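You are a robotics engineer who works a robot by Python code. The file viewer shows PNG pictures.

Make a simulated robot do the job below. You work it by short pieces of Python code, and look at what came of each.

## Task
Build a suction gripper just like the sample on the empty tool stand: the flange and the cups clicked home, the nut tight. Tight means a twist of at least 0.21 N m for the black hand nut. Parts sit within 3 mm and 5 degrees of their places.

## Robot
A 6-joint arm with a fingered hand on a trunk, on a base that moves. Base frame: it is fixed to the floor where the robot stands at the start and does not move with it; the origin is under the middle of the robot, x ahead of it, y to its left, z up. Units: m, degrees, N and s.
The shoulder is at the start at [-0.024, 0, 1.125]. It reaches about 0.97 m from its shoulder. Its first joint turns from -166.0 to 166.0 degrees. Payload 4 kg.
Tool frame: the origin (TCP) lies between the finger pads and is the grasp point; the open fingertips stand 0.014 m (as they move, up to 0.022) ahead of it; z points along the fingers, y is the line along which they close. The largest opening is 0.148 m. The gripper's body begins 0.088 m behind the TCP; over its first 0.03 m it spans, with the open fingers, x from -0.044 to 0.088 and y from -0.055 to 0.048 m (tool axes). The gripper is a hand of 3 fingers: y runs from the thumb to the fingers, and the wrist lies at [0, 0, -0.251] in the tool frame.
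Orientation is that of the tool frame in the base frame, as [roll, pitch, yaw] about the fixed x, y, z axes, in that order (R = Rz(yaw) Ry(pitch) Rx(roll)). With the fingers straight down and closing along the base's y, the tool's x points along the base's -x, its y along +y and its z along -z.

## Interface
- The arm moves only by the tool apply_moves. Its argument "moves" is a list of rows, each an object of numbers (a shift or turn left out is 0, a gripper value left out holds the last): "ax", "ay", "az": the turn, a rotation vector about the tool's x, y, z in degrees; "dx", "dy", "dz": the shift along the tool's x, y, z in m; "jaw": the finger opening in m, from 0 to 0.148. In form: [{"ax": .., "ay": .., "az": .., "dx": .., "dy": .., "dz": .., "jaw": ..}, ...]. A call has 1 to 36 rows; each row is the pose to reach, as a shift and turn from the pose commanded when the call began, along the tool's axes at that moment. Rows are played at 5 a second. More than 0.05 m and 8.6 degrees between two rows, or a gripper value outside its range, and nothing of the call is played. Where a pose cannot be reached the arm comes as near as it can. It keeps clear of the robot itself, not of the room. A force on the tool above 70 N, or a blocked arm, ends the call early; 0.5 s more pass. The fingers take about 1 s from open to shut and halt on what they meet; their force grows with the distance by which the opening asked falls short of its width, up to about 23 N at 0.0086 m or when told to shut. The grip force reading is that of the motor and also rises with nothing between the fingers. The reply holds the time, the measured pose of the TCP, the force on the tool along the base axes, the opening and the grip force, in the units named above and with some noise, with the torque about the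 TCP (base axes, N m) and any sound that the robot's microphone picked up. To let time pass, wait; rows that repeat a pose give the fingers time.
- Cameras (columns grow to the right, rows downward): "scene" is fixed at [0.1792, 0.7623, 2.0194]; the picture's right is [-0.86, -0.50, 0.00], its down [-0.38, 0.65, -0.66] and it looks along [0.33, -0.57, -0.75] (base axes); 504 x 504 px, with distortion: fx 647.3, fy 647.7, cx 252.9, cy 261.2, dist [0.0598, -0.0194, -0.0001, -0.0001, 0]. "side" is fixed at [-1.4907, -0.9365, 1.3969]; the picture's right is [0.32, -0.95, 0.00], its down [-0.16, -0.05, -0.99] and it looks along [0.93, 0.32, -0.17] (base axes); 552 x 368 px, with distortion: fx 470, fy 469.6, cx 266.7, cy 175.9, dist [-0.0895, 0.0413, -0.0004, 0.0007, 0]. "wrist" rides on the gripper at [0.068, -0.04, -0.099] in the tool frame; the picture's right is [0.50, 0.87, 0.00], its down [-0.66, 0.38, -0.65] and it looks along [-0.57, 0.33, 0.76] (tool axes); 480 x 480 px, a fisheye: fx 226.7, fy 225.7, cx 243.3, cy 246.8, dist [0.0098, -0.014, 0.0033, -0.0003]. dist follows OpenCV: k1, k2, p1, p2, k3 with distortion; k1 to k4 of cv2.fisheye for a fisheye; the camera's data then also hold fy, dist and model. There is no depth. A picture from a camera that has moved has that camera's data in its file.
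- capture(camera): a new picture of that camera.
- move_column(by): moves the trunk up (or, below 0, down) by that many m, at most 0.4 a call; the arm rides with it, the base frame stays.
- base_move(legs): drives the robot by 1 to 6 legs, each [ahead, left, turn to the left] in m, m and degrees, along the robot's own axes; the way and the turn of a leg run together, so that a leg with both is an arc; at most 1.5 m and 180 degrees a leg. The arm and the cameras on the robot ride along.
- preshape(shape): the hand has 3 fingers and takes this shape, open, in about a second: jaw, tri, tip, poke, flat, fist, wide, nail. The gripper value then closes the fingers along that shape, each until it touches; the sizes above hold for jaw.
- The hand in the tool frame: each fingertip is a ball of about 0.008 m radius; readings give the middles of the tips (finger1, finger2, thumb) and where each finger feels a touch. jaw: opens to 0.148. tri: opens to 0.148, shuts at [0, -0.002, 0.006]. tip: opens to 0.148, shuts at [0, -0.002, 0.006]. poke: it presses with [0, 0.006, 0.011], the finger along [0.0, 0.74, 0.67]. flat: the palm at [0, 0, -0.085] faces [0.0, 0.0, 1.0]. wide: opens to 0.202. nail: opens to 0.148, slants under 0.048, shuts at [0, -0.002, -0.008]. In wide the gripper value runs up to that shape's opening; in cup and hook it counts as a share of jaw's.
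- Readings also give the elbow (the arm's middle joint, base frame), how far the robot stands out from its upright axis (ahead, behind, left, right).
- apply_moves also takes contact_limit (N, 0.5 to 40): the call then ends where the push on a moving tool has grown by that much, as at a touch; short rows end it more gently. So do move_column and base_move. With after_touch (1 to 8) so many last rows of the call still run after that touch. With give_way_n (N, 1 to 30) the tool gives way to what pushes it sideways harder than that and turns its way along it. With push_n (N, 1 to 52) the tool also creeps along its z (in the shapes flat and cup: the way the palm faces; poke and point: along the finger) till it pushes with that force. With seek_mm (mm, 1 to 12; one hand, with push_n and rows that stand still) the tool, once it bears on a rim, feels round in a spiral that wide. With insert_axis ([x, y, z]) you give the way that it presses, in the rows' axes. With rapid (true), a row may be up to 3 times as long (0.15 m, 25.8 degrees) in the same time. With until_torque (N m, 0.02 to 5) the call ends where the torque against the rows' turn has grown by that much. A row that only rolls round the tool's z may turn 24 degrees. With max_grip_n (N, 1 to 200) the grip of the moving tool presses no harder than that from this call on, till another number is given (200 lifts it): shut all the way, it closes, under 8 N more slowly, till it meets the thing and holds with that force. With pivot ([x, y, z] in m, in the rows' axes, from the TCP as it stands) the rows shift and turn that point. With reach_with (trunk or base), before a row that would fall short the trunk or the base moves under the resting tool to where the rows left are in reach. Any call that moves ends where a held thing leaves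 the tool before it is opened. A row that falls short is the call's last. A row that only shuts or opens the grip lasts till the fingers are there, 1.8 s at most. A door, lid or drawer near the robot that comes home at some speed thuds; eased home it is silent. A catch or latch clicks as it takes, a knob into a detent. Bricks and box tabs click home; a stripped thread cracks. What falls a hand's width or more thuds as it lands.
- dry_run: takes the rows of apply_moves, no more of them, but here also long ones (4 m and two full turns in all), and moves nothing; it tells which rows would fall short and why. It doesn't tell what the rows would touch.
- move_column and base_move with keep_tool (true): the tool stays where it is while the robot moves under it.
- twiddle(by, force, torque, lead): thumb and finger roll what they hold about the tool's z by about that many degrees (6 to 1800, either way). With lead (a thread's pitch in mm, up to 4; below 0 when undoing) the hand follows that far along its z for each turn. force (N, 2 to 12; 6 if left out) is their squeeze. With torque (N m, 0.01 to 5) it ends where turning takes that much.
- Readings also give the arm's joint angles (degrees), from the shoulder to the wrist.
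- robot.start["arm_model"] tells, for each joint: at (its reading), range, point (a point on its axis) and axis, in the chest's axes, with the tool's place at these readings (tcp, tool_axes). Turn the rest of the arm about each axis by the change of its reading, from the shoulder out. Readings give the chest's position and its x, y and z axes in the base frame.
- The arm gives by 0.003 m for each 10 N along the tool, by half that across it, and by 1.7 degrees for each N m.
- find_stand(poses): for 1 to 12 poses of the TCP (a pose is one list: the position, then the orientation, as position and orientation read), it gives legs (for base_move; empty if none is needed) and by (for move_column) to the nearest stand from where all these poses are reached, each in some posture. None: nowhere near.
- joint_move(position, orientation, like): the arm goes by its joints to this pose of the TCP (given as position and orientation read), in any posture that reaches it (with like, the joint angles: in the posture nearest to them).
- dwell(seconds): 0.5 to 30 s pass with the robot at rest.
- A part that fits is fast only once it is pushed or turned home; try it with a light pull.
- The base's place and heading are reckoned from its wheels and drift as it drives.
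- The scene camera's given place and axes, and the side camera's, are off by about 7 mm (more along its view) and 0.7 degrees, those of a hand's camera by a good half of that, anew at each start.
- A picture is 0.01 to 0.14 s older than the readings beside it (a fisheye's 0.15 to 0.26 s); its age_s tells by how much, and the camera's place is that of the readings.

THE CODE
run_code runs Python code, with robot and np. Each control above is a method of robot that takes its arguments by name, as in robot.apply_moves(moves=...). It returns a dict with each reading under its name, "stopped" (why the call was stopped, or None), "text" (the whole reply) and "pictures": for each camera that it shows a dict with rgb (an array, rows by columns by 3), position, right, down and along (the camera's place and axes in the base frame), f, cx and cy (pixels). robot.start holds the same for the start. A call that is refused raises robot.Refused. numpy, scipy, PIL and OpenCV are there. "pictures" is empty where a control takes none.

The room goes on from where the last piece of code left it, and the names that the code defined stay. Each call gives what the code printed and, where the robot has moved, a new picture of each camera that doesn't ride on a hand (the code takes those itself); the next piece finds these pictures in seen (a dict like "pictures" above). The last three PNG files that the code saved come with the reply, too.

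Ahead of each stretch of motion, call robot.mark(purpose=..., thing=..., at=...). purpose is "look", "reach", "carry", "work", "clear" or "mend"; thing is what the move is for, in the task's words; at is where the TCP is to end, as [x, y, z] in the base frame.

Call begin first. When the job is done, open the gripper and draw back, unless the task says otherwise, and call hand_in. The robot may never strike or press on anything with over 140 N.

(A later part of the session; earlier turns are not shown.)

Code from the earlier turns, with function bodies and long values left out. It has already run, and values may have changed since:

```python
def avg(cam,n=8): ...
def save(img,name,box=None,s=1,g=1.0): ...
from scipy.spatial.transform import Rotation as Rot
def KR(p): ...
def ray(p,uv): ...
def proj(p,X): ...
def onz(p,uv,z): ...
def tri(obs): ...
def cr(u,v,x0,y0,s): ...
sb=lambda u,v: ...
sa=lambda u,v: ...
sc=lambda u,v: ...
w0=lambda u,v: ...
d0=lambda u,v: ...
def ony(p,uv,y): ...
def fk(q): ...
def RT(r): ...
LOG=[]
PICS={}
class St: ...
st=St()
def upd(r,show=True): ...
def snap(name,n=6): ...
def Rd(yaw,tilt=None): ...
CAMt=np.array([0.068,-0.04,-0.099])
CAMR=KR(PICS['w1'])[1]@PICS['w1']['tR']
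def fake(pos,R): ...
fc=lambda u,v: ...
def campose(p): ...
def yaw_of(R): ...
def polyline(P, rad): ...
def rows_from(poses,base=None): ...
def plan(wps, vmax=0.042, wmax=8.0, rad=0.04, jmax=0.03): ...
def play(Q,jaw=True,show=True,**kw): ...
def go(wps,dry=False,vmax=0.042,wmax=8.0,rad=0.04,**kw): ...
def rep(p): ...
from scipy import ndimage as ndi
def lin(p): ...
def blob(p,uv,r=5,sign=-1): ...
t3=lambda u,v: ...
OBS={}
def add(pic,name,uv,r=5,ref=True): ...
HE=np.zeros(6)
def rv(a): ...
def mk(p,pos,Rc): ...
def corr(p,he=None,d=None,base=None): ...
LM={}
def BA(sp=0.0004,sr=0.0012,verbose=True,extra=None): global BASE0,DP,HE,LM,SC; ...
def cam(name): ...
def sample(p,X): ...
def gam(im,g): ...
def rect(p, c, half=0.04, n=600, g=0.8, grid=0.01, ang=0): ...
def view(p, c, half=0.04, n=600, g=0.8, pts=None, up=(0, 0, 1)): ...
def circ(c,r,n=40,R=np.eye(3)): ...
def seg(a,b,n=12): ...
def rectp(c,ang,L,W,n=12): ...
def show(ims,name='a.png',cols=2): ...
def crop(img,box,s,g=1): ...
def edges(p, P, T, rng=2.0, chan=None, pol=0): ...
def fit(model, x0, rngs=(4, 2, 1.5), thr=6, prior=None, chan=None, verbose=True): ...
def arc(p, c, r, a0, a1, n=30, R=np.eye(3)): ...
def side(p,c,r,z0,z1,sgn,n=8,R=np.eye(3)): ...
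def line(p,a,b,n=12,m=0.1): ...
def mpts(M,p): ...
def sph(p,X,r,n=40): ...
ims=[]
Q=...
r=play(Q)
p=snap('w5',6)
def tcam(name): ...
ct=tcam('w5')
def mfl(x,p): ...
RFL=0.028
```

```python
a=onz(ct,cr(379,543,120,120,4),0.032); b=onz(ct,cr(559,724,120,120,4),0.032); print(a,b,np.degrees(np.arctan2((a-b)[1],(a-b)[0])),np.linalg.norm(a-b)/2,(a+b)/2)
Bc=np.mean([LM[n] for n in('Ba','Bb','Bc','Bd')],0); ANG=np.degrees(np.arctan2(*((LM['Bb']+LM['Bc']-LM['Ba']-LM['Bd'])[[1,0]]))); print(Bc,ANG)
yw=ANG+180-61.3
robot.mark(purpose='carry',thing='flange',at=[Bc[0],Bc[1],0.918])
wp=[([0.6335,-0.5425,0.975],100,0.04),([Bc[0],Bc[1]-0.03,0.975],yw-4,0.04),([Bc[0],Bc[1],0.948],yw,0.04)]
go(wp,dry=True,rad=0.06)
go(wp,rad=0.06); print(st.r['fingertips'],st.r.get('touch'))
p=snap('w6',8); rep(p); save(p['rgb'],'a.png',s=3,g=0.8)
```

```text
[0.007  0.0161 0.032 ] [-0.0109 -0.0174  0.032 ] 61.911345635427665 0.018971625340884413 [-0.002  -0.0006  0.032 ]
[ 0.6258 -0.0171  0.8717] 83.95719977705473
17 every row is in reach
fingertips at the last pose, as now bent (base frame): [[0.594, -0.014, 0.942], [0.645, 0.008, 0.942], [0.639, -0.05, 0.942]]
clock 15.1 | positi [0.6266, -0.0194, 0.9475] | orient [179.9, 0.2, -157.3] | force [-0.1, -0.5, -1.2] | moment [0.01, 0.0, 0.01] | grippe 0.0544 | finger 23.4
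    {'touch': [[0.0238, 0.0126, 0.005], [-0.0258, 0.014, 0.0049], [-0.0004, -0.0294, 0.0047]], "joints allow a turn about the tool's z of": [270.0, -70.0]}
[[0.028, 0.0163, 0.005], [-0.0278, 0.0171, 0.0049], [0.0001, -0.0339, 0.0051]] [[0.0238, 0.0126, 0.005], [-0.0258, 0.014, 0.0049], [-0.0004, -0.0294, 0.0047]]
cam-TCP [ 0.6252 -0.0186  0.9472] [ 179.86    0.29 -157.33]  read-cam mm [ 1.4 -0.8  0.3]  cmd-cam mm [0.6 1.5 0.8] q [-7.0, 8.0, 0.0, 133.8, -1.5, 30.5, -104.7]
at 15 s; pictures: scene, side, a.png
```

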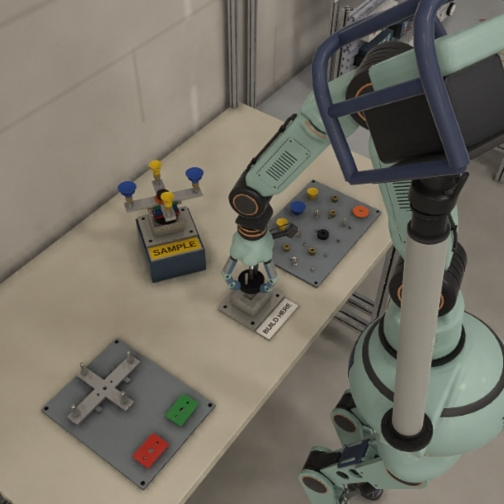

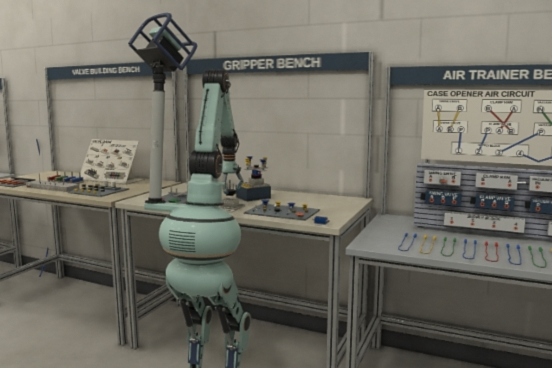

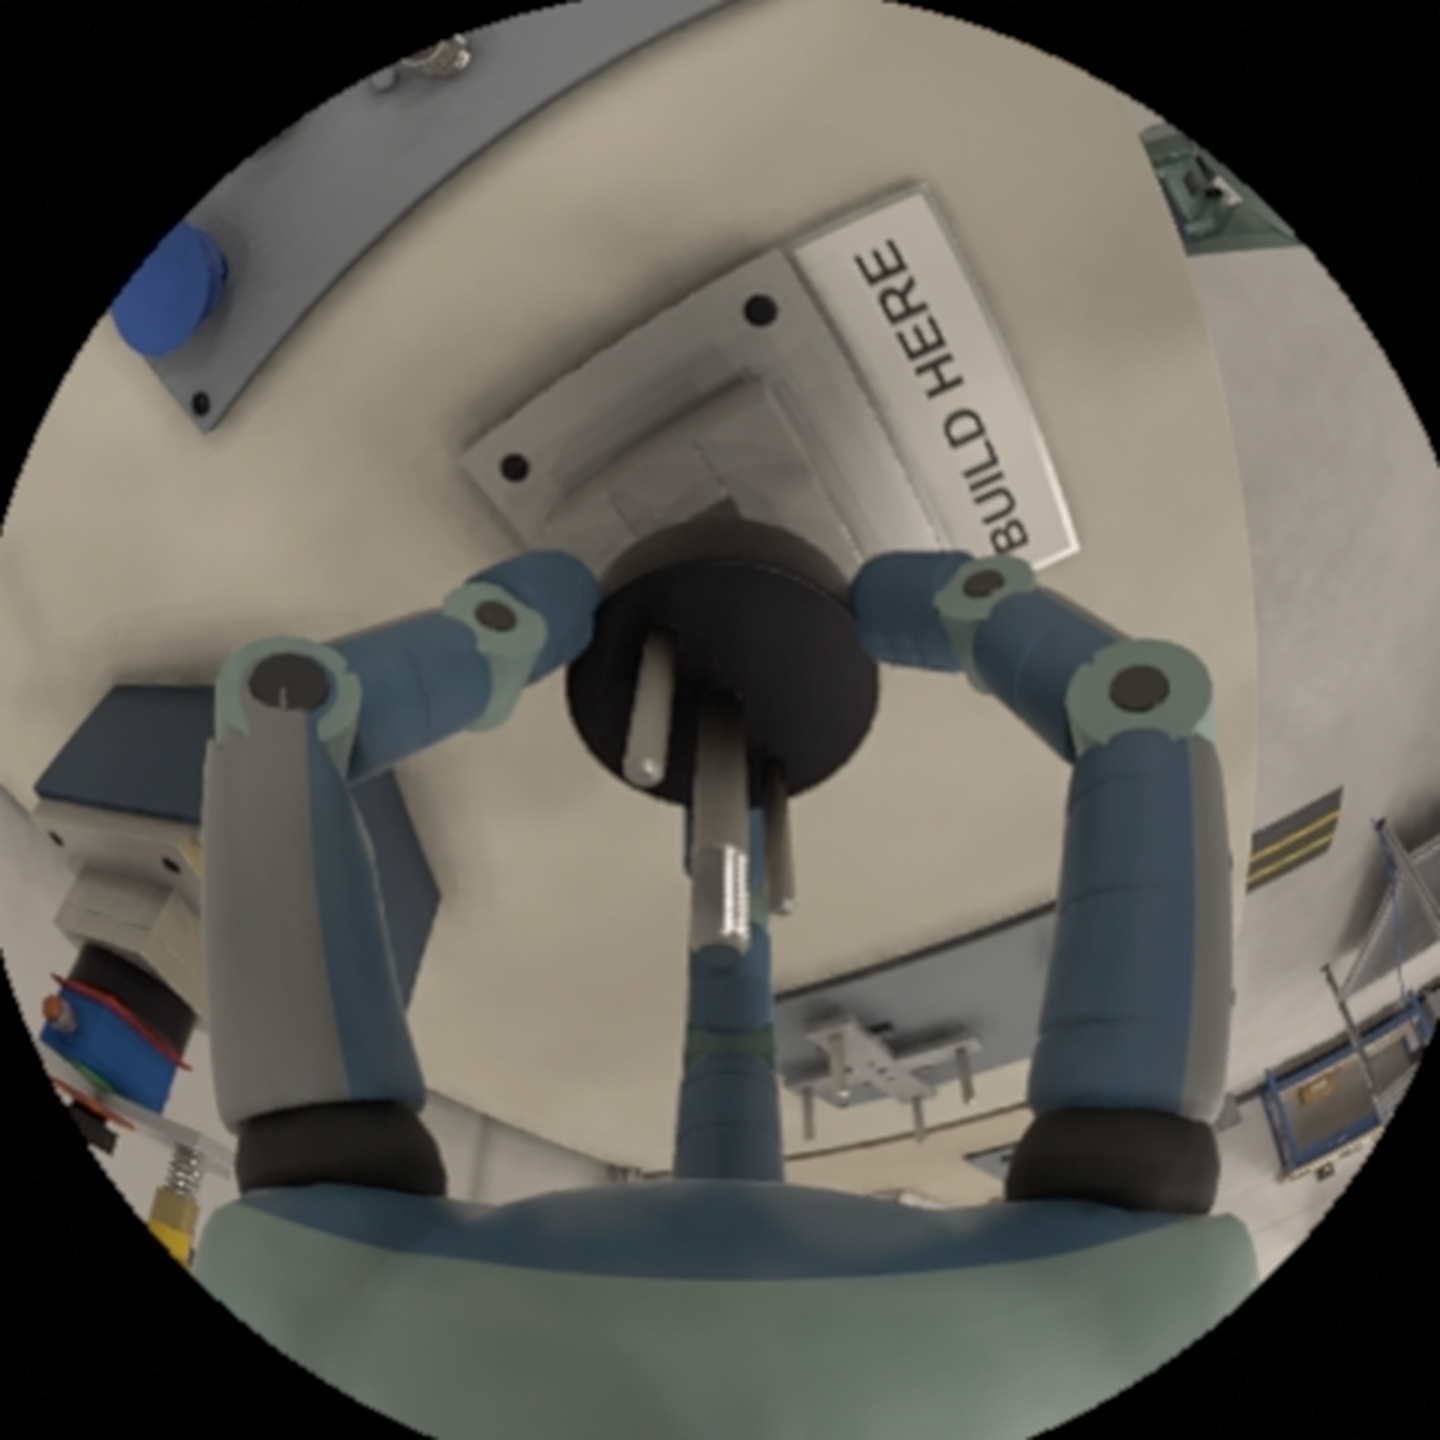

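```python
def avg(cam,n=8,drop=2):
    ps=[robot.capture(camera=cam)['pictures'][cam] for i in range(n+drop)][drop:]
    p=dict(ps[-1]); A=np.array([q['rgb'].astype(float) for q in ps]); p['rgb']=np.clip(A.mean(0),0,255).round().astype(np.uint8)
    dm=ndi.uniform_filter(np.abs(A[0]-A[-1]).mean(2),3).max()
    if dm>25: print('PICTURE CHANGED during capture',dm)
    for k in ('position','right','down','along'): p[k]=np.mean([q[k] for q in ps],0)
    return p
def auto(name,names=None,tol=3.5):
    p=cam(name); g=lin(p).mean(2); got=[]
    for n,X in LM.items():
        if n[0] not in 'TBSU' or len(n)!=2 or (names and n not in names): continue
        uv=proj(p,X); D=np.linalg.norm(X-p['position']); rr=0.0036/D*p['f']
        if np.hypot(uv[0]-243.3,uv[1]-246.8)>243-rr*2 or not(8<uv[0]<472 and 8<uv[1]<472) or rr<1.6: continue
        el=(p['position']-X)[2]/D
        if el<0.4: continue
        with np.errstate(all='ignore'):
            try: q=blob(p,uv,rr*1.35+1.8)
            except Exception: continue
        if not np.all(np.isfinite(q)) or np.linalg.norm(q-uv)>tol: continue
        o=proj(p,X+circ([0,0,0],0.0058,16))+q-uv; ring=ndi.map_coordinates(g,[o[:,1],o[:,0]],order=1); cen=ndi.map_coordinates(g,[[q[1]],[q[0]]],order=1)[0]
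        if cen<0.45*ring.min() and ring.min()>0.55*np.median(ring): OBS[(name,n)]=q; got.append((n,(q-uv).round(1).tolist()))
    print('landmarks',name,got)
p=snap('w6',8); auto('w6'); BA(verbose=False); print(DP['w6'])
ct=tcam('w6')
def pins(x,p):
    cx,cy,ph,d,rp,rs=x; c=np.array([cx,cy]); u=np.array([np.cos(ph),np.sin(ph)])*d
def mfl(x):
    cx,cy,zb,zt,r=x; c=np.array([cx,cy]); p=ct
    return [arc(p,[*c,zb],r,-45,45),arc(p,[*c,zt],r,85,150,15),arc(p,[*c,zt],r,225,275,15),arc(p,[*c,zt],r,-45,45,20)]
for r0 in (0.028,0.0285,0.029): x=fit(mfl,[0,0,-0.018,0.001,r0],rngs=(4,2,1.5),chan=[1,1,1],thr=3,prior=lambda y:(y[4]-r0)/1e-5)
c6=cam('w6'); Bc=np.mean([LM[n] for n in('Ba','Bb','Bc','Bd')],0); print(Bc,c6['TP'],yaw_of(c6['TR']))
show([view(ct,[0,0,0.012],0.045,g=0.55,pts=mpts(mfl(x),ct)),rect(c6,Bc+[0,0,0.0298],0.045,ang=ANG-90)])
```

```text
landmarks w6 [('Bd', [-0.6, -3.0]), ('T1', [-0.8, -2.5])]
cost 17.7 n 167 111 HE mm [-0.8005  2.2593  0.5669] deg [-0.1084 -0.523   0.0727] 
 sd [1.0614 1.065  3.9787] [0.1112 0.1348 0.1659] base [ 0.      0.0057 -0.0058]
[ 0.0004  0.0007  0.0001  0.0004 -0.0002  0.0005]
fit n 73 med|r| 0.1 inl 0.9 [ 0.0023  0.0027 -0.0128  0.0038  0.028 ]
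fit n 78 med|r| 0.1 inl 0.88 [ 0.0011  0.0021 -0.0148  0.0021  0.0285]
fit n 78 med|r| 0.11 inl 0.9 [-0.0001  0.0014 -0.0169  0.0004  0.029 ]
[ 0.6259 -0.0186  0.8715] [ 0.6256 -0.0179  0.9473] 202.69320619417135
at 15 s; pictures: a.png
```

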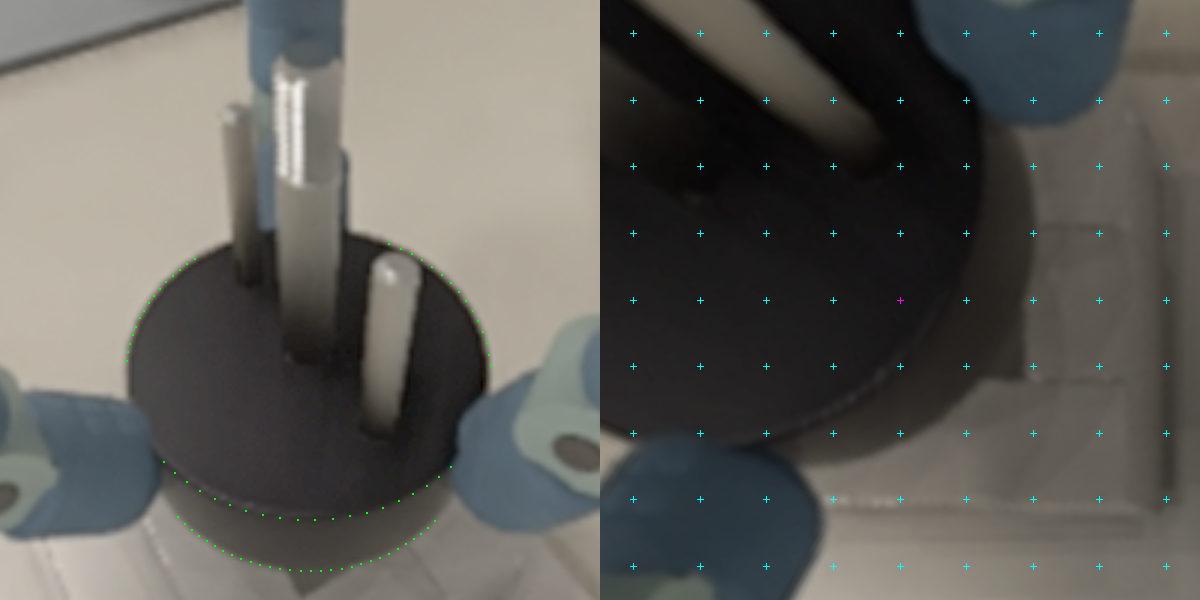

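```python
auto('w6'); add('w6','Sd',t3(57,838),3); add('w6','Sa',t3(171,863),3.5); BA(verbose=False)
c6=cam('w6'); Bc=np.mean([LM[n] for n in('Ba','Bb','Bc','Bd')],0); ANG=np.degrees(np.arctan2(*((LM['Bb']+LM['Bc']-LM['Ba']-LM['Bd'])[[1,0]])))
F=Rd(0)
fl=c6['TP']+c6['TR']@F@np.array([-0.0005,0.0011,-0.02]); d=Bc-fl; dy=(ANG+180)-(yaw_of(c6['TR'])+61.9)
print(Bc,ANG,fl,d,dy)
assert np.linalg.norm(d[:2])<0.003
tgt=st.cmd[0]+[d[0],d[1],0]; yw=st.yaw+dy
robot.mark(purpose='work',thing='flange',at=[tgt[0],tgt[1],0.918])
Q=np.array([[tgt[0],tgt[1],z,yw,0.04] for z in (0.943,0.938,0.934,0.931,0.928,0.925,0.922,0.919,0.916,0.913)])
r=play(Q,contact_limit=5); print(r['text'])
```

```text
landmarks w6 [('Ba', [0.3, -0.7]), ('Bd', [0.0, -0.2]), ('T1', [-0.1, -0.1])]
cost 19.2 n 173 111 HE mm [-0.615   1.8624  0.5607] deg [-0.137  -0.4873  0.0716] 
 sd [1.0189 0.9755 3.9788] [0.101  0.1271 0.1696] base [ 0.0007  0.0055 -0.0054]
[ 0.6253 -0.0193  0.8721] 83.84647724370845 [ 0.6266 -0.0186  0.9272] [-0.0013 -0.0007 -0.0552] -0.7396631157629372
clock 16.9 | positi [0.6269, -0.0175, 0.927] | orient [179.9, 0.3, -158.0] | force [-0.7, 0.3, 0.1] | moment [0.0, -0.02, -0.03] | grippe 0.0542 | finger 22.7
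    {'touch': [[0.0246, 0.0125, 0.0058], [-0.0238, 0.0144, 0.0045], [0.0006, -0.0301, 0.0047]], "joints allow a turn about the tool's z of": [270.0, -70.0], 'stopped in row 7': "the force on the tool changed by as much as was asked; the commanded pose now lies on the row's line, as far along as the tool got"}
   STOP: stopped in row 7: the force on the tool changed by as much as was asked; the commanded pose now lies on the row's line, as far along as the tool got
   (commanded pose taken from the reading)
clock: 16.9
position: [0.6269, -0.0175, 0.927]
orientation: [179.9, 0.3, -158.0]
force: [-0.7, 0.3, 0.1]
moment: [0.0, -0.02, -0.03]
gripper_width: 0.0542
finger_force: 22.7
shape: jaw
fingertips: [[0.028, 0.0163, 0.005], [-0.0278, 0.0171, 0.0049], [0.0001, -0.0339, 0.0051]]
touch: [[0.0246, 0.0125, 0.0058], [-0.0238, 0.0144, 0.0045], [0.0006, -0.0301, 0.0047]]
joint angles: [-6.9, 10.9, 0.0, 134.6, -1.6, 26.8, -104.0]
elbow: [0.4343, -0.0464, 1.4675]
joints allow a turn about the tool's z of: [270.0, -70.0]
trunk travel left (down, up): [-0.275, 0.042]
robot x, y, heading: [0.3043, -0.0586, -0.2]
stands out: [0.37, 0.278, 0.361, 0.26]
chest position: [0.2522, -0.0591, 1.13]
chest axes: [[0.9912, -0.0045, -0.1322], [0.0046, 1.0, 0.0], [0.1322, -0.0006, 0.9912]]
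stopped in row 7: the force on the tool changed by as much as was asked; the commanded pose now lies on the row's line, as far along as the tool got
at 17 s; pictures: scene, side
```

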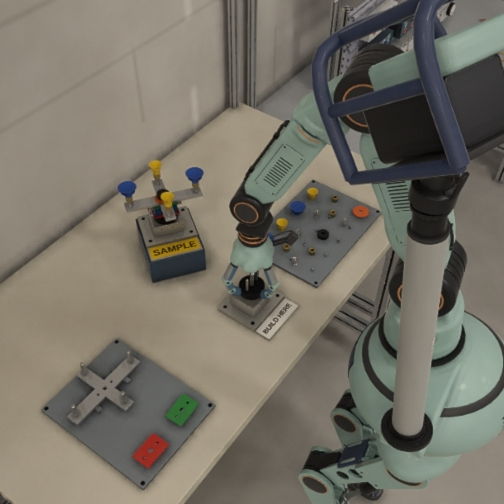

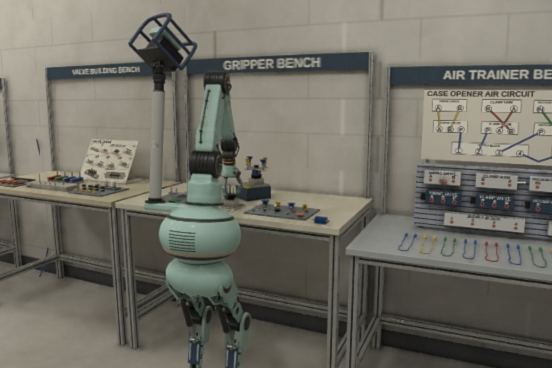

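```python
p=snap('w7',8); rep(p); auto('w7',tol=5); BA(verbose=False); auto('w7'); BA(verbose=False)
c7=cam('w7'); Bc=np.mean([LM[n] for n in('Ba','Bb','Bc','Bd')],0)
fl=c7['TP']+c7['TR']@F@np.array([-0.0005,0.0011,-0.02]); print(Bc,c7['TP'],fl,Bc-fl,yaw_of(c7['TR']),DP['w7'])
ct=tcam('w7'); x=fit(mfl,[0,0,-0.018,0.001,0.029],rngs=(4,2,1.5),chan=[1,1,1],thr=3,prior=lambda y:(y[4]-0.029)/1e-5)
show([view(c7,Bc+[0,0,0.04],0.06,g=0.6,pts=np.vstack([rectp(Bc+[0,0,0.0298],ANG,0.037,0.023),rectp(Bc+[0,0,0.0298],ANG,0.068,0.060)])),rect(c7,Bc+[0,0,0.0298],0.045,ang=ANG-90)])
```

```text
cam-TCP [ 0.6251 -0.0187  0.9258] [ 179.9     0.2  -157.98]  read-cam mm [1.8 1.2 1.2]  cmd-cam mm [1.8 1.2 1.2] q [-6.9, 10.9, 0.0, 134.6, -1.6, 26.8, -104.0]
landmarks w7 [('Ba', [-0.7, -1.8]), ('Bd', [-0.4, -2.1]), ('T1', [-0.0, -1.5])]
cost 22.6 n 185 117 HE mm [-1.2053  2.172   0.5704] deg [-0.0686 -0.4497  0.0807] 
 sd [1.0098 0.9545 3.98  ] [0.0936 0.1225 0.1683] base [ 0.0008  0.0059 -0.0062]
landmarks w7 [('Ba', [-0.1, 0.0]), ('Bd', [0.0, -0.2]), ('T1', [0.0, -0.0])]
cost 22.6 n 185 117 HE mm [-1.2053  2.172   0.5704] deg [-0.0686 -0.4497  0.0807] 
 sd [1.0098 0.9545 3.98  ] [0.0936 0.1225 0.1683] base [ 0.0008  0.0059 -0.0062]
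[ 0.6256 -0.0196  0.8718] [ 0.6253 -0.0181  0.9262] [ 0.6263 -0.0189  0.9062] [-0.0007 -0.0006 -0.0344] 202.02807148140946 [ 0.0002  0.0006  0.0004 -0.     -0.0003  0.0002]
fit n 73 med|r| 0.18 inl 0.77 [-0.0001  0.0019 -0.017   0.0004  0.029 ]
at 17 s; pictures: a.png
```

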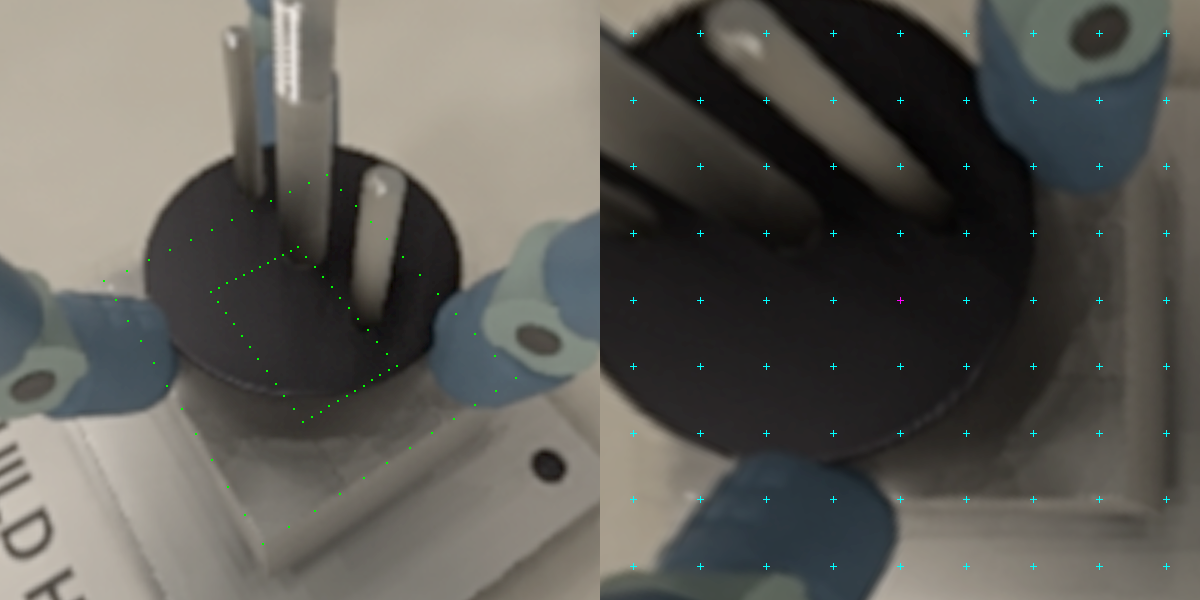

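```python
robot.mark(purpose='work',thing='flange',at=[0.6255,-0.0185,0.918])
r=robot.apply_moves(moves=[dict(jaw=0.04)]*3,push_n=30,seek_mm=3); upd(r,False); print(r['text'])
st.cmd=RT(r)
p=snap('w8',6); rep(p); save(p['rgb'],'a.png',(100,60,400,360),3,0.7)
```

```text
clock: 20.3
position: [0.6248, -0.0171, 0.9167]
orientation: [-178.8, -0.3, -158.6]
force: [-3.2, -2.2, 3.3]
mean force: [-1.21, 0.86, 5.17]
moment: [0.09, 0.07, -0.06]
gripper_width: 0.0553
finger_force: 23.1
shape: jaw
fingertips: [[0.028, 0.0163, 0.005], [-0.028, 0.0155, 0.0049], [-0.0003, -0.0351, 0.0053]]
touch: [[0.0238, 0.0126, 0.0053], [-0.0236, 0.014, 0.0043], [0.0003, -0.0298, 0.0061]]
joint angles: [-8.2, 12.5, 0.0, 134.7, -5.5, 25.5, -98.6]
elbow: [0.445, -0.0454, 1.465]
joints allow a turn about the tool's z of: [270.0, -70.0]
the tool went since the first touch: [-0.0002, 0.0011, -0.0092]
trunk travel left (down, up): [-0.275, 0.042]
robot x, y, heading: [0.3043, -0.0587, -0.2]
stands out: [0.371, 0.278, 0.36, 0.26]
chest position: [0.253, -0.0592, 1.1297]
chest axes: [[0.9912, -0.0045, -0.132], [0.0046, 1.0, 0.0002], [0.132, -0.0008, 0.9912]]
heard: snap
stopped in row 3: it sank and bears again, or is held from two sides; the commanded pose is now the measured one
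cam-TCP [ 0.6238 -0.0167  0.9164] [-178.81   -0.41 -158.56]  read-cam mm [ 1.  -0.4  0.3]  cmd-cam mm [ 1.  -0.4  0.3] q [-8.2, 12.5, 0.0, 134.7, -5.5, 25.5, -98.6]
at 20 s; pictures: scene, side, a.png
```

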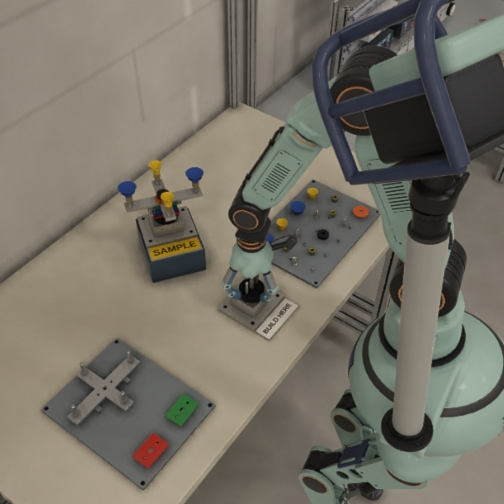

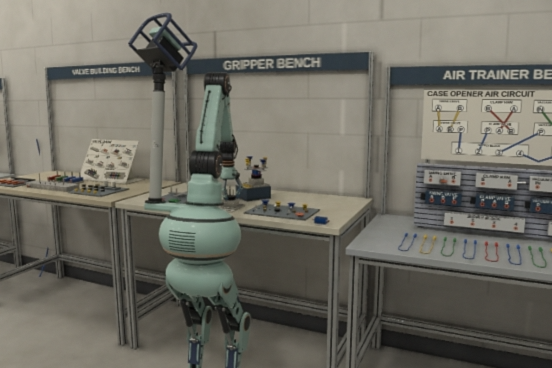

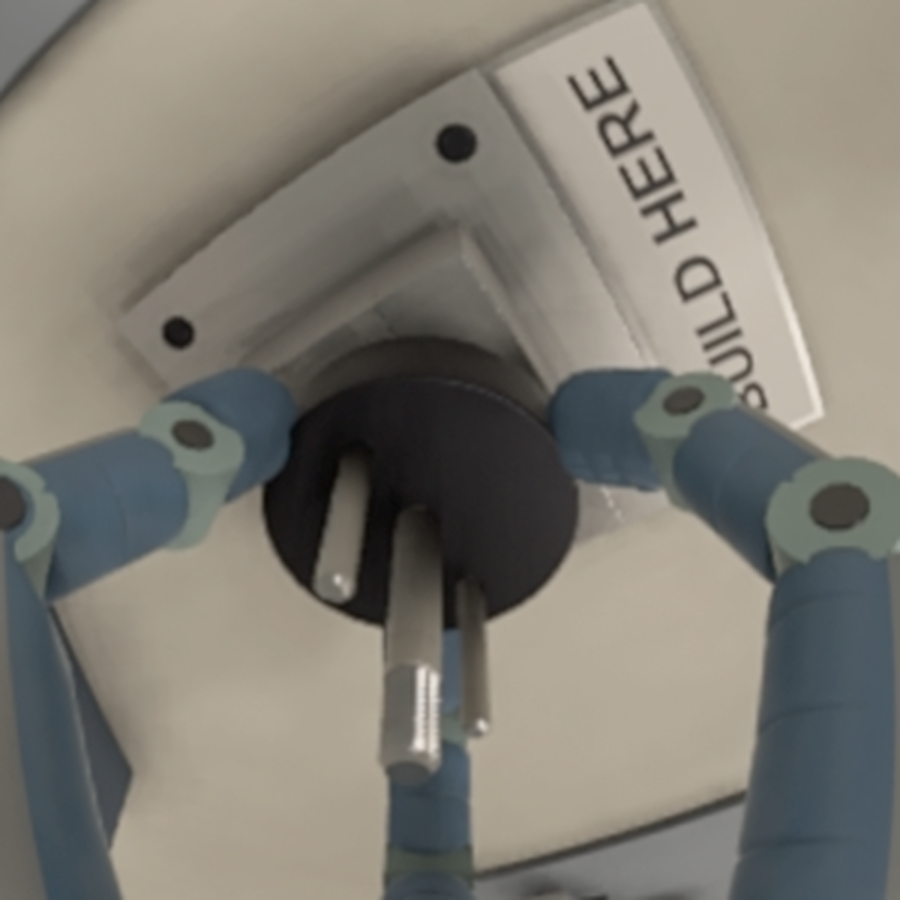

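```python
def cmd_from_cam(p):
    cp,cR=campose(p); rp,rR=p['tp'],p['tR']
    return (cp+rp)/2,Rot.from_matrix([cR,rR]).mean().as_matrix()
st.cmd=cmd_from_cam(PICS['w8']); st.yaw=yaw_of(st.cmd[1])
def shift(ds,jaw=None,**kw):
    p0,R0=st.cmd
    r=robot.apply_moves(moves=rows_from([(p0+np.array(d,float),R0,jaw) for d in ds]),**kw); upd(r)
    if r['stopped']: st.cmd=RT(r)
    else: st.cmd=(p0+np.array(ds[-1],float),R0)
    if jaw is not None: st.jaw=jaw
    return r
robot.mark(purpose='work',thing='flange',at=[0.6245,-0.017,0.919])
r=shift([[0,0,0.0012],[0,0,0.0022],[0,0,0.0022],[0,0,0.0022]])
```

```text
clock 21.1 | positi [0.6249, -0.0171, 0.917] | orient [-178.9, -0.5, -158.6] | force [-2.1, -1.3, -2.4] | moment [0.08, 0.07, -0.05] | grippe 0.0552 | finger 23.2
    {'mean force': [-1.77, -1.95, -2.05], 'touch': [[0.0244, 0.0129, 0.0052], [-0.0237, 0.0141, 0.0049], [-0.0004, -0.0301, 0.0045]], "joints allow a turn about the tool's z of": [270.0, -70.0]}
at 21 s; pictures: scene, side
```

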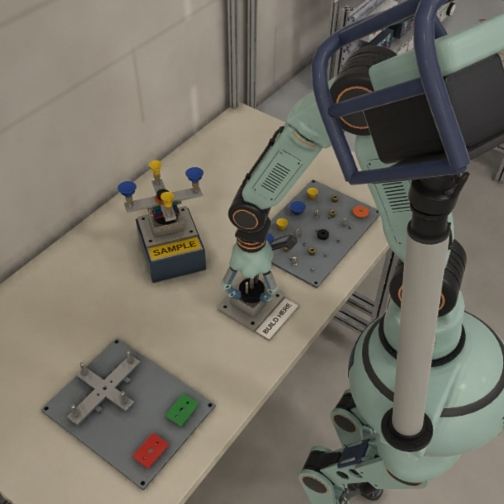

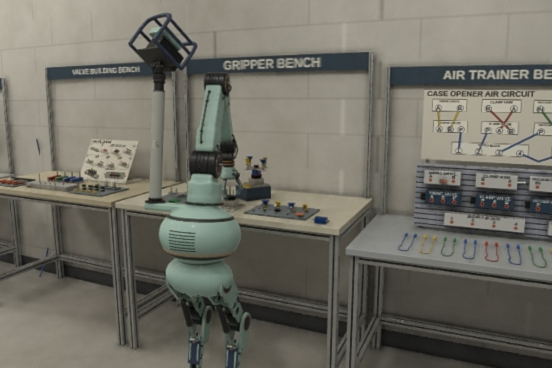

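```python
auto('w8',tol=6); BA(verbose=False); auto('w8'); BA(verbose=False)
cS,c2,c0=cam('S0'),cam('w2'),cam('w0')
for n,a,b in (('green',sc(912,508),t3(1321,646)),('red',sc(723,754),t3(1363,707))):
    X,e=tri([(cS,a),(c2,b)]); print(n,X,e)
print({k:LM[k] for k in LM if k[0]=='U'})
RED=onz(cS,sc(723,754),0.875); GRN=onz(cS,sc(912,508),0.877); CRS=onz(cS,sc(449,378),0.883)
print(RED,GRN,CRS)
show([rect(cS,RED,0.05,500),rect(c2,RED,0.05,500),view(c2,RED,0.05,500),rect(cS,GRN,0.05,500),rect(c2,GRN,0.05,500),view(c2,GRN,0.05,500)],cols=3)
show([view(cam('w6'),[0.88,-0.066,1.0],0.09,900,g=0.7)],'b.png',cols=1)
```

```text
landmarks w8 [('Ba', [2.2, -1.1]), ('Bd', [1.6, -1.3]), ('T1', [0.9, -1.3])]
cost 26.3 n 197 123 HE mm [-1.4633  2.2073  0.7736] deg [-0.0684 -0.4084  0.0332] 
 sd [1.0095 0.9557 3.9261] [0.0902 0.1224 0.1716] base [ 0.0006  0.0058 -0.0063]
landmarks w8 [('Ba', [0.1, -0.0]), ('Bd', [0.0, -0.1]), ('T1', [0.0, -0.0])]
cost 26.3 n 197 123 HE mm [-1.4633  2.2073  0.7736] deg [-0.0684 -0.4084  0.0332] 
 sd [1.0095 0.9557 3.9261] [0.0902 0.1224 0.1716] base [ 0.0006  0.0058 -0.0063]
green [0.6056 0.2866 0.8796] [[-0.4, -0.1], [0.1, -0.4]]
red [0.608  0.3851 0.8791] [[0.0, 0.0], [-0.0, 0.0]]
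{'Ua': array([0.5665, 0.2464, 0.8688]), 'Ub': array([0.5874, 0.4386, 0.8687]), 'Uc': array([0.8404, 0.4113, 0.8688]), 'Ud': array([0.8198, 0.2174, 0.8687])}
[0.6095 0.3837 0.875 ] [0.6057 0.2854 0.877 ] [0.763  0.3244 0.883 ]
at 21 s; pictures: a.png, b.png
```

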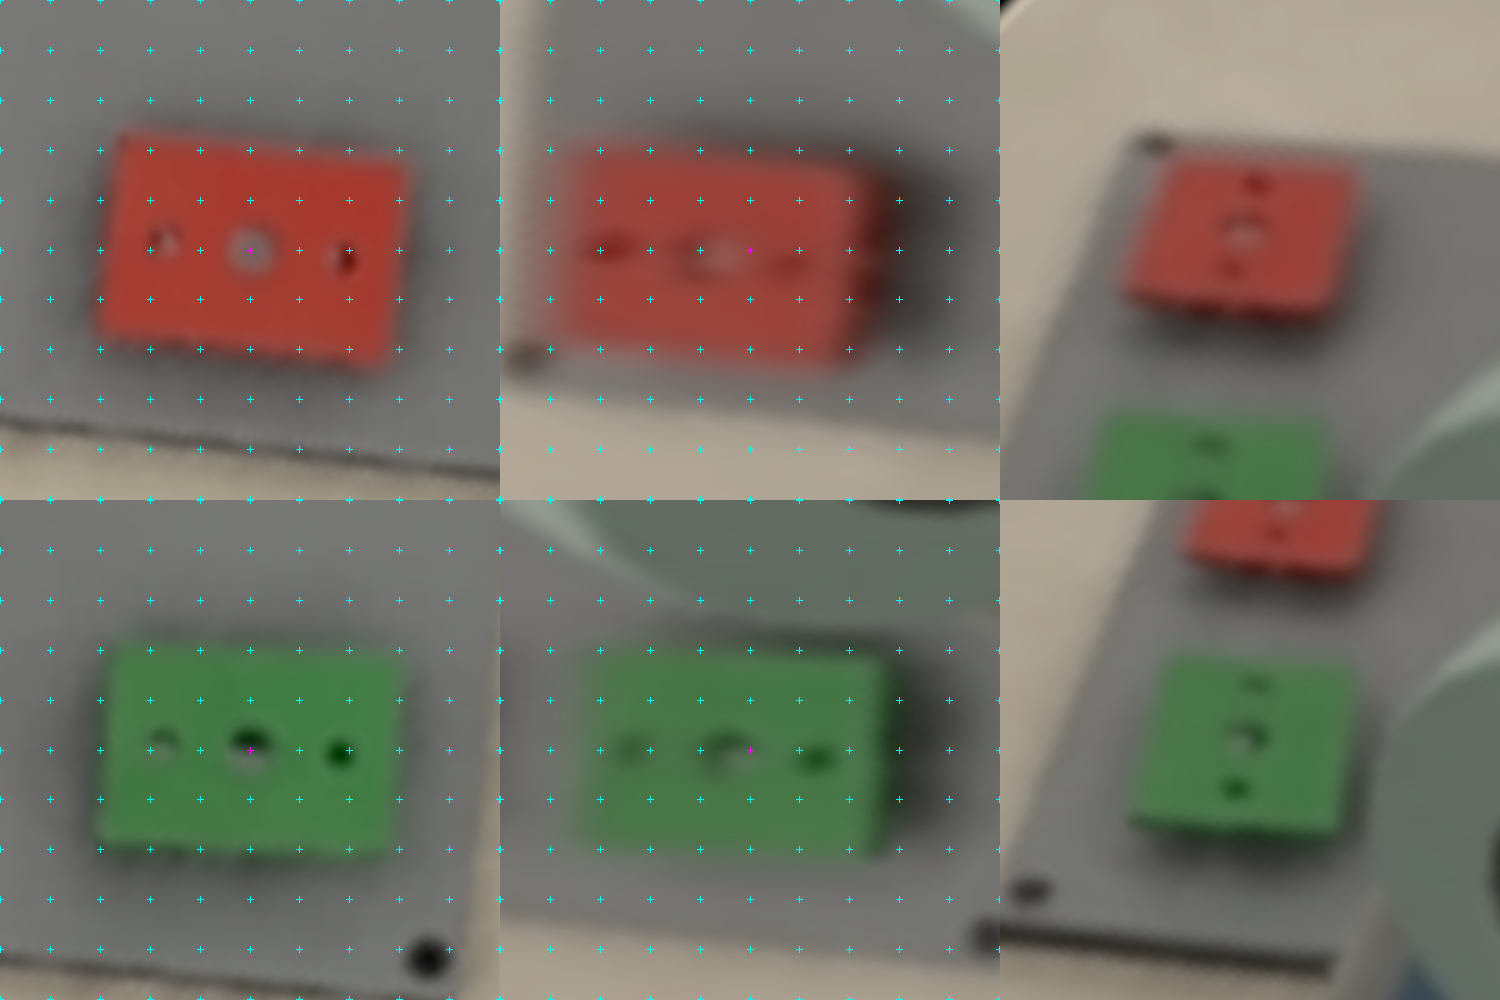

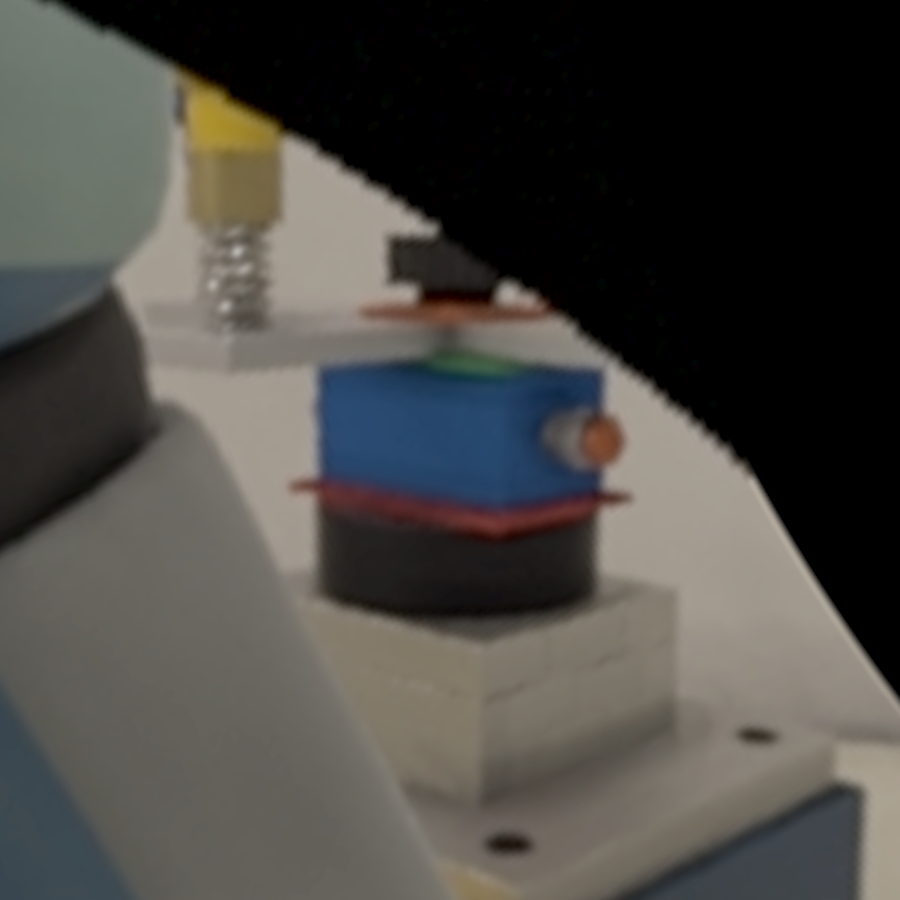

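```python
def play(Q,jaw=True,show=True,**kw):
    poses=[(q[:3],Rd(q[3]),q[4] if jaw else None) for q in Q]; p0=st.cmd[0].copy()
    r=robot.apply_moves(moves=rows_from(poses),**kw); upd(r,show)
    st.cmd=(np.array(Q[-1][:3]),Rd(Q[-1][3])); st.yaw=Q[-1][3]
    if jaw: st.jaw=Q[-1][4]
    if r['stopped'] or 'push_n' in kw or 'give_way_n' in kw:
        if r['stopped'] and "on the row's line" in r['stopped'] and 'after_touch' not in kw:
            L=np.vstack([np.linspace(a,b,30) for a,b in zip(np.vstack([np.r_[p0,Q[0][3]],Q[:-1,:4]]),Q[:,:4])]); k=np.linalg.norm(L[:,:3]-np.array(r['position']),axis=1).argmin()
            st.cmd=(L[k,:3],Rd(L[k,3])); st.yaw=L[k,3]
        else:
            st.cmd=RT(r); y=yaw_of(st.cmd[1]); st.yaw=st.yaw+(y-st.yaw+180)%360-180; print('   (commanded pose taken from the reading)')
    return r
def upd(r,show=True):
    st.r=r; LOG.append({k:v for k,v in r.items() if k!='pictures'})
    if show:
        keys=('clock','position','orientation','force','moment','gripper_width','finger_force')
        print(' | '.join(f"{k[:6]} {r.get(k)}" for k in keys))
        ex={k:v for k,v in r.items() if k not in robot.start and not k.startswith('joints allow') and not k.startswith('stopped')}
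        if ex: print('   ',ex)
        if r['stopped']: print('   STOP:',r['stopped'])
    return r
def release(jaw,n=2,**kw):
    p0,R0=st.cmd; w=st.r['gripper_width']
    r=robot.apply_moves(moves=[dict(jaw=float(j)) for j in np.linspace(w,jaw,n+1)[1:]],**kw); st.jaw=jaw; return upd(r)
robot.mark(purpose='clear',thing='flange',at=[0.625,-0.018,1.005])
release(0.078,1)
go([([0.625,-0.018,0.995],197,0.078)],vmax=0.035)
robot.mark(purpose='reach',thing='red gasket',at=[0.608,0.382,0.887])
go([([0.622,0.03,1.02],192,0.078),([0.608,0.33,0.985],176,0.074),([0.6078,0.382,0.935],174,0.074)],rad=0.05)
p=snap('r1',8); rep(p); save(p['rgb'],'a.png',s=3,g=0.8)
```

```text
clock 22.3 | positi [0.6268, -0.0172, 0.9185] | orient [-178.6, -0.3, -158.5] | force [1.1, -0.2, -0.1] | moment [-0.01, 0.03, 0.01] | grippe 0.0783 | finger 0.0
    {'mean force': [-0.83, -0.39, -0.1]}
clock 23.6 | positi [0.6258, -0.0202, 0.996] | orient [-179.7, 0.0, -163.0] | force [0.1, 0.5, -0.7] | moment [0.02, -0.01, 0.01] | grippe 0.0784 | finger 0.0
clock 26.5 | positi [0.6085, 0.3813, 0.9337] | orient [-179.7, 0.0, 174.3] | force [0.1, -1.1, 0.0] | moment [0.03, 0.01, -0.02] | grippe 0.0738 | finger 0.1
cam-TCP [0.6092 0.3823 0.9317] [-179.71    0.1   174.44]  read-cam mm [-0.7 -1.   2. ]  cmd-cam mm [-1.4 -0.3  3.3] q [-54.6, 35.3, 0.0, 92.8, -8.6, 48.0, -24.5]
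at 26 s; pictures: scene, side, a.png
```

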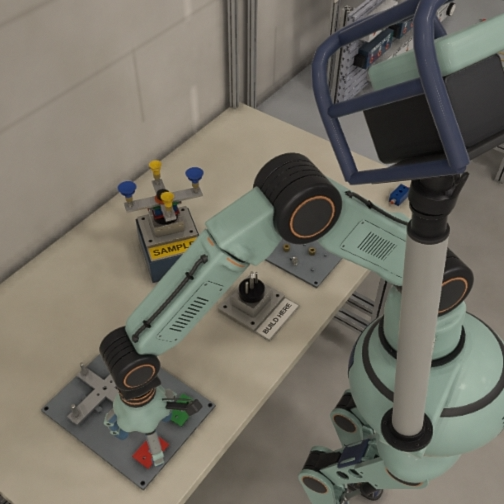

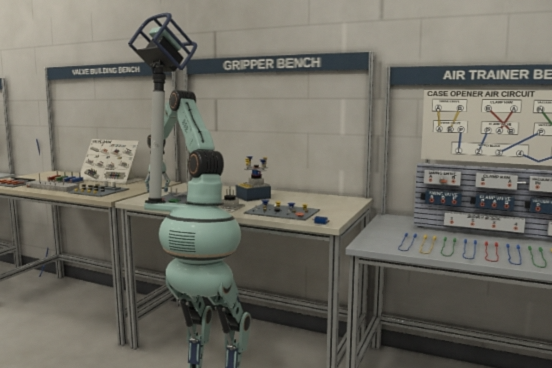

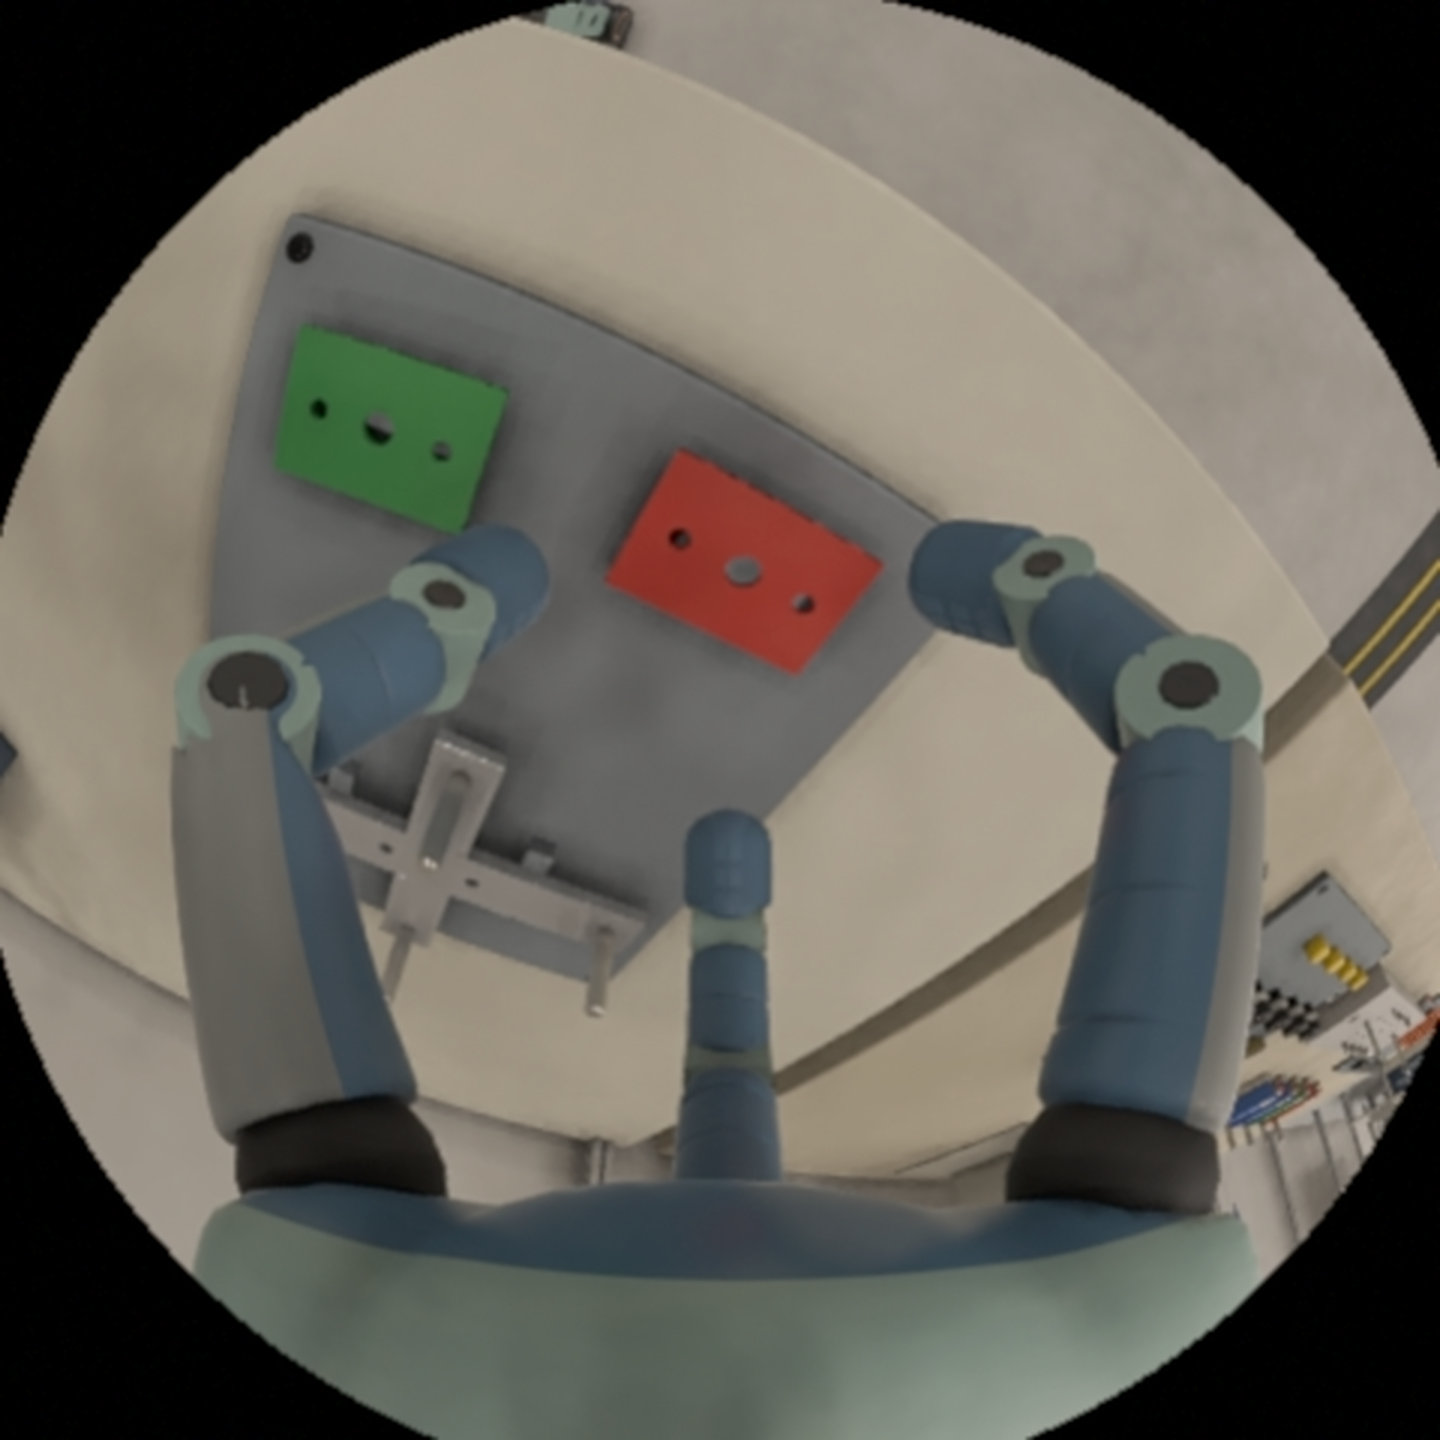

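```python
auto('r1',tol=9); BA(verbose=False); auto('r1'); BA(verbose=False); print(DP['r1'])
def sync(name):
    c=cam(name); st.cmd=(c['TP'].copy(),c['TR'].copy()); y=yaw_of(c['TR']); st.yaw=st.yaw+(y-st.yaw+180)%360-180
def plate(p,c,ang,L,W,d,r0,r1,R=None,sides=(0,1,2,3),holes=(0,1,2)):
    R=rv([0,0,ang]) if R is None else R; c=np.array(c,float); u,v=R[:,0],R[:,1]
    q=[c+u*L/2+v*W/2,c-u*L/2+v*W/2,c-u*L/2-v*W/2,c+u*L/2-v*W/2]
    M=[line(p,q[i],q[(i+1)%4],16,0.07) for i in sides]
    for k,(o,r) in enumerate(((0,r0),(d,r1),(-d,r1))):
        if k in holes: M.append(arc(p,c+o*u,r,0,345,24,R))
    return M
cS,c2,cr1=cam('S0'),cam('w2'),cam('r1')
for nm,uv,chan in (('red',t3(743,571),[1,-1,0]),('green',t3(378,429),[-1,1,0])):
    c=onz(cr1,uv,0.878)
    mod=lambda x:plate(cr1,x[:3],*x[3:])+plate(cS,x[:3],*x[3:],holes=())
    x=fit(mod,[*c,np.radians(84 if nm=='red' else 88),0.058,0.042,0.018,0.0048,0.003],chan=chan,thr=5); print(nm,np.degrees(x[3]))
    globals()['G'+nm]=x
show([view(cr1,x[:3],0.045,pts=mpts(plate(cr1,x[:3],*x[3:]),cr1)) for x in (Gred,Ggreen)]+[rect(cr1,x[:3],0.04) for x in (Gred,Ggreen)])
```

```text
landmarks r1 [('Ua', [1.2, -0.1])]
cost 26.4 n 205 129 HE mm [-1.8463  2.295   0.7307] deg [-0.0777 -0.3915  0.0334] 
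 sd [0.6809 0.6491 3.9224] [0.0859 0.1174 0.0783] base [ 0.0003  0.0058 -0.0063]
landmarks r1 [('Ua', [0.0, 0.0])]
cost 26.4 n 205 129 HE mm [-1.8463  2.295   0.7307] deg [-0.0777 -0.3915  0.0334] 
 sd [0.6809 0.6491 3.9224] [0.0859 0.1174 0.0783] base [ 0.0003  0.0058 -0.0063]
[ 0.     -0.      0.     -0.0001  0.      0.    ]
fit n 200 med|r| 0.1 inl 1.0 [0.6086 0.385  0.8777 1.4638 0.0584 0.0407 0.0179 0.0041 0.0024]
red 83.8707972835948
fit n 200 med|r| 0.12 inl 0.94 [0.6059 0.2861 0.8763 1.5265 0.0589 0.041  0.0182 0.0041 0.002 ]
green 87.45921209524906
at 26 s; pictures: a.png
```

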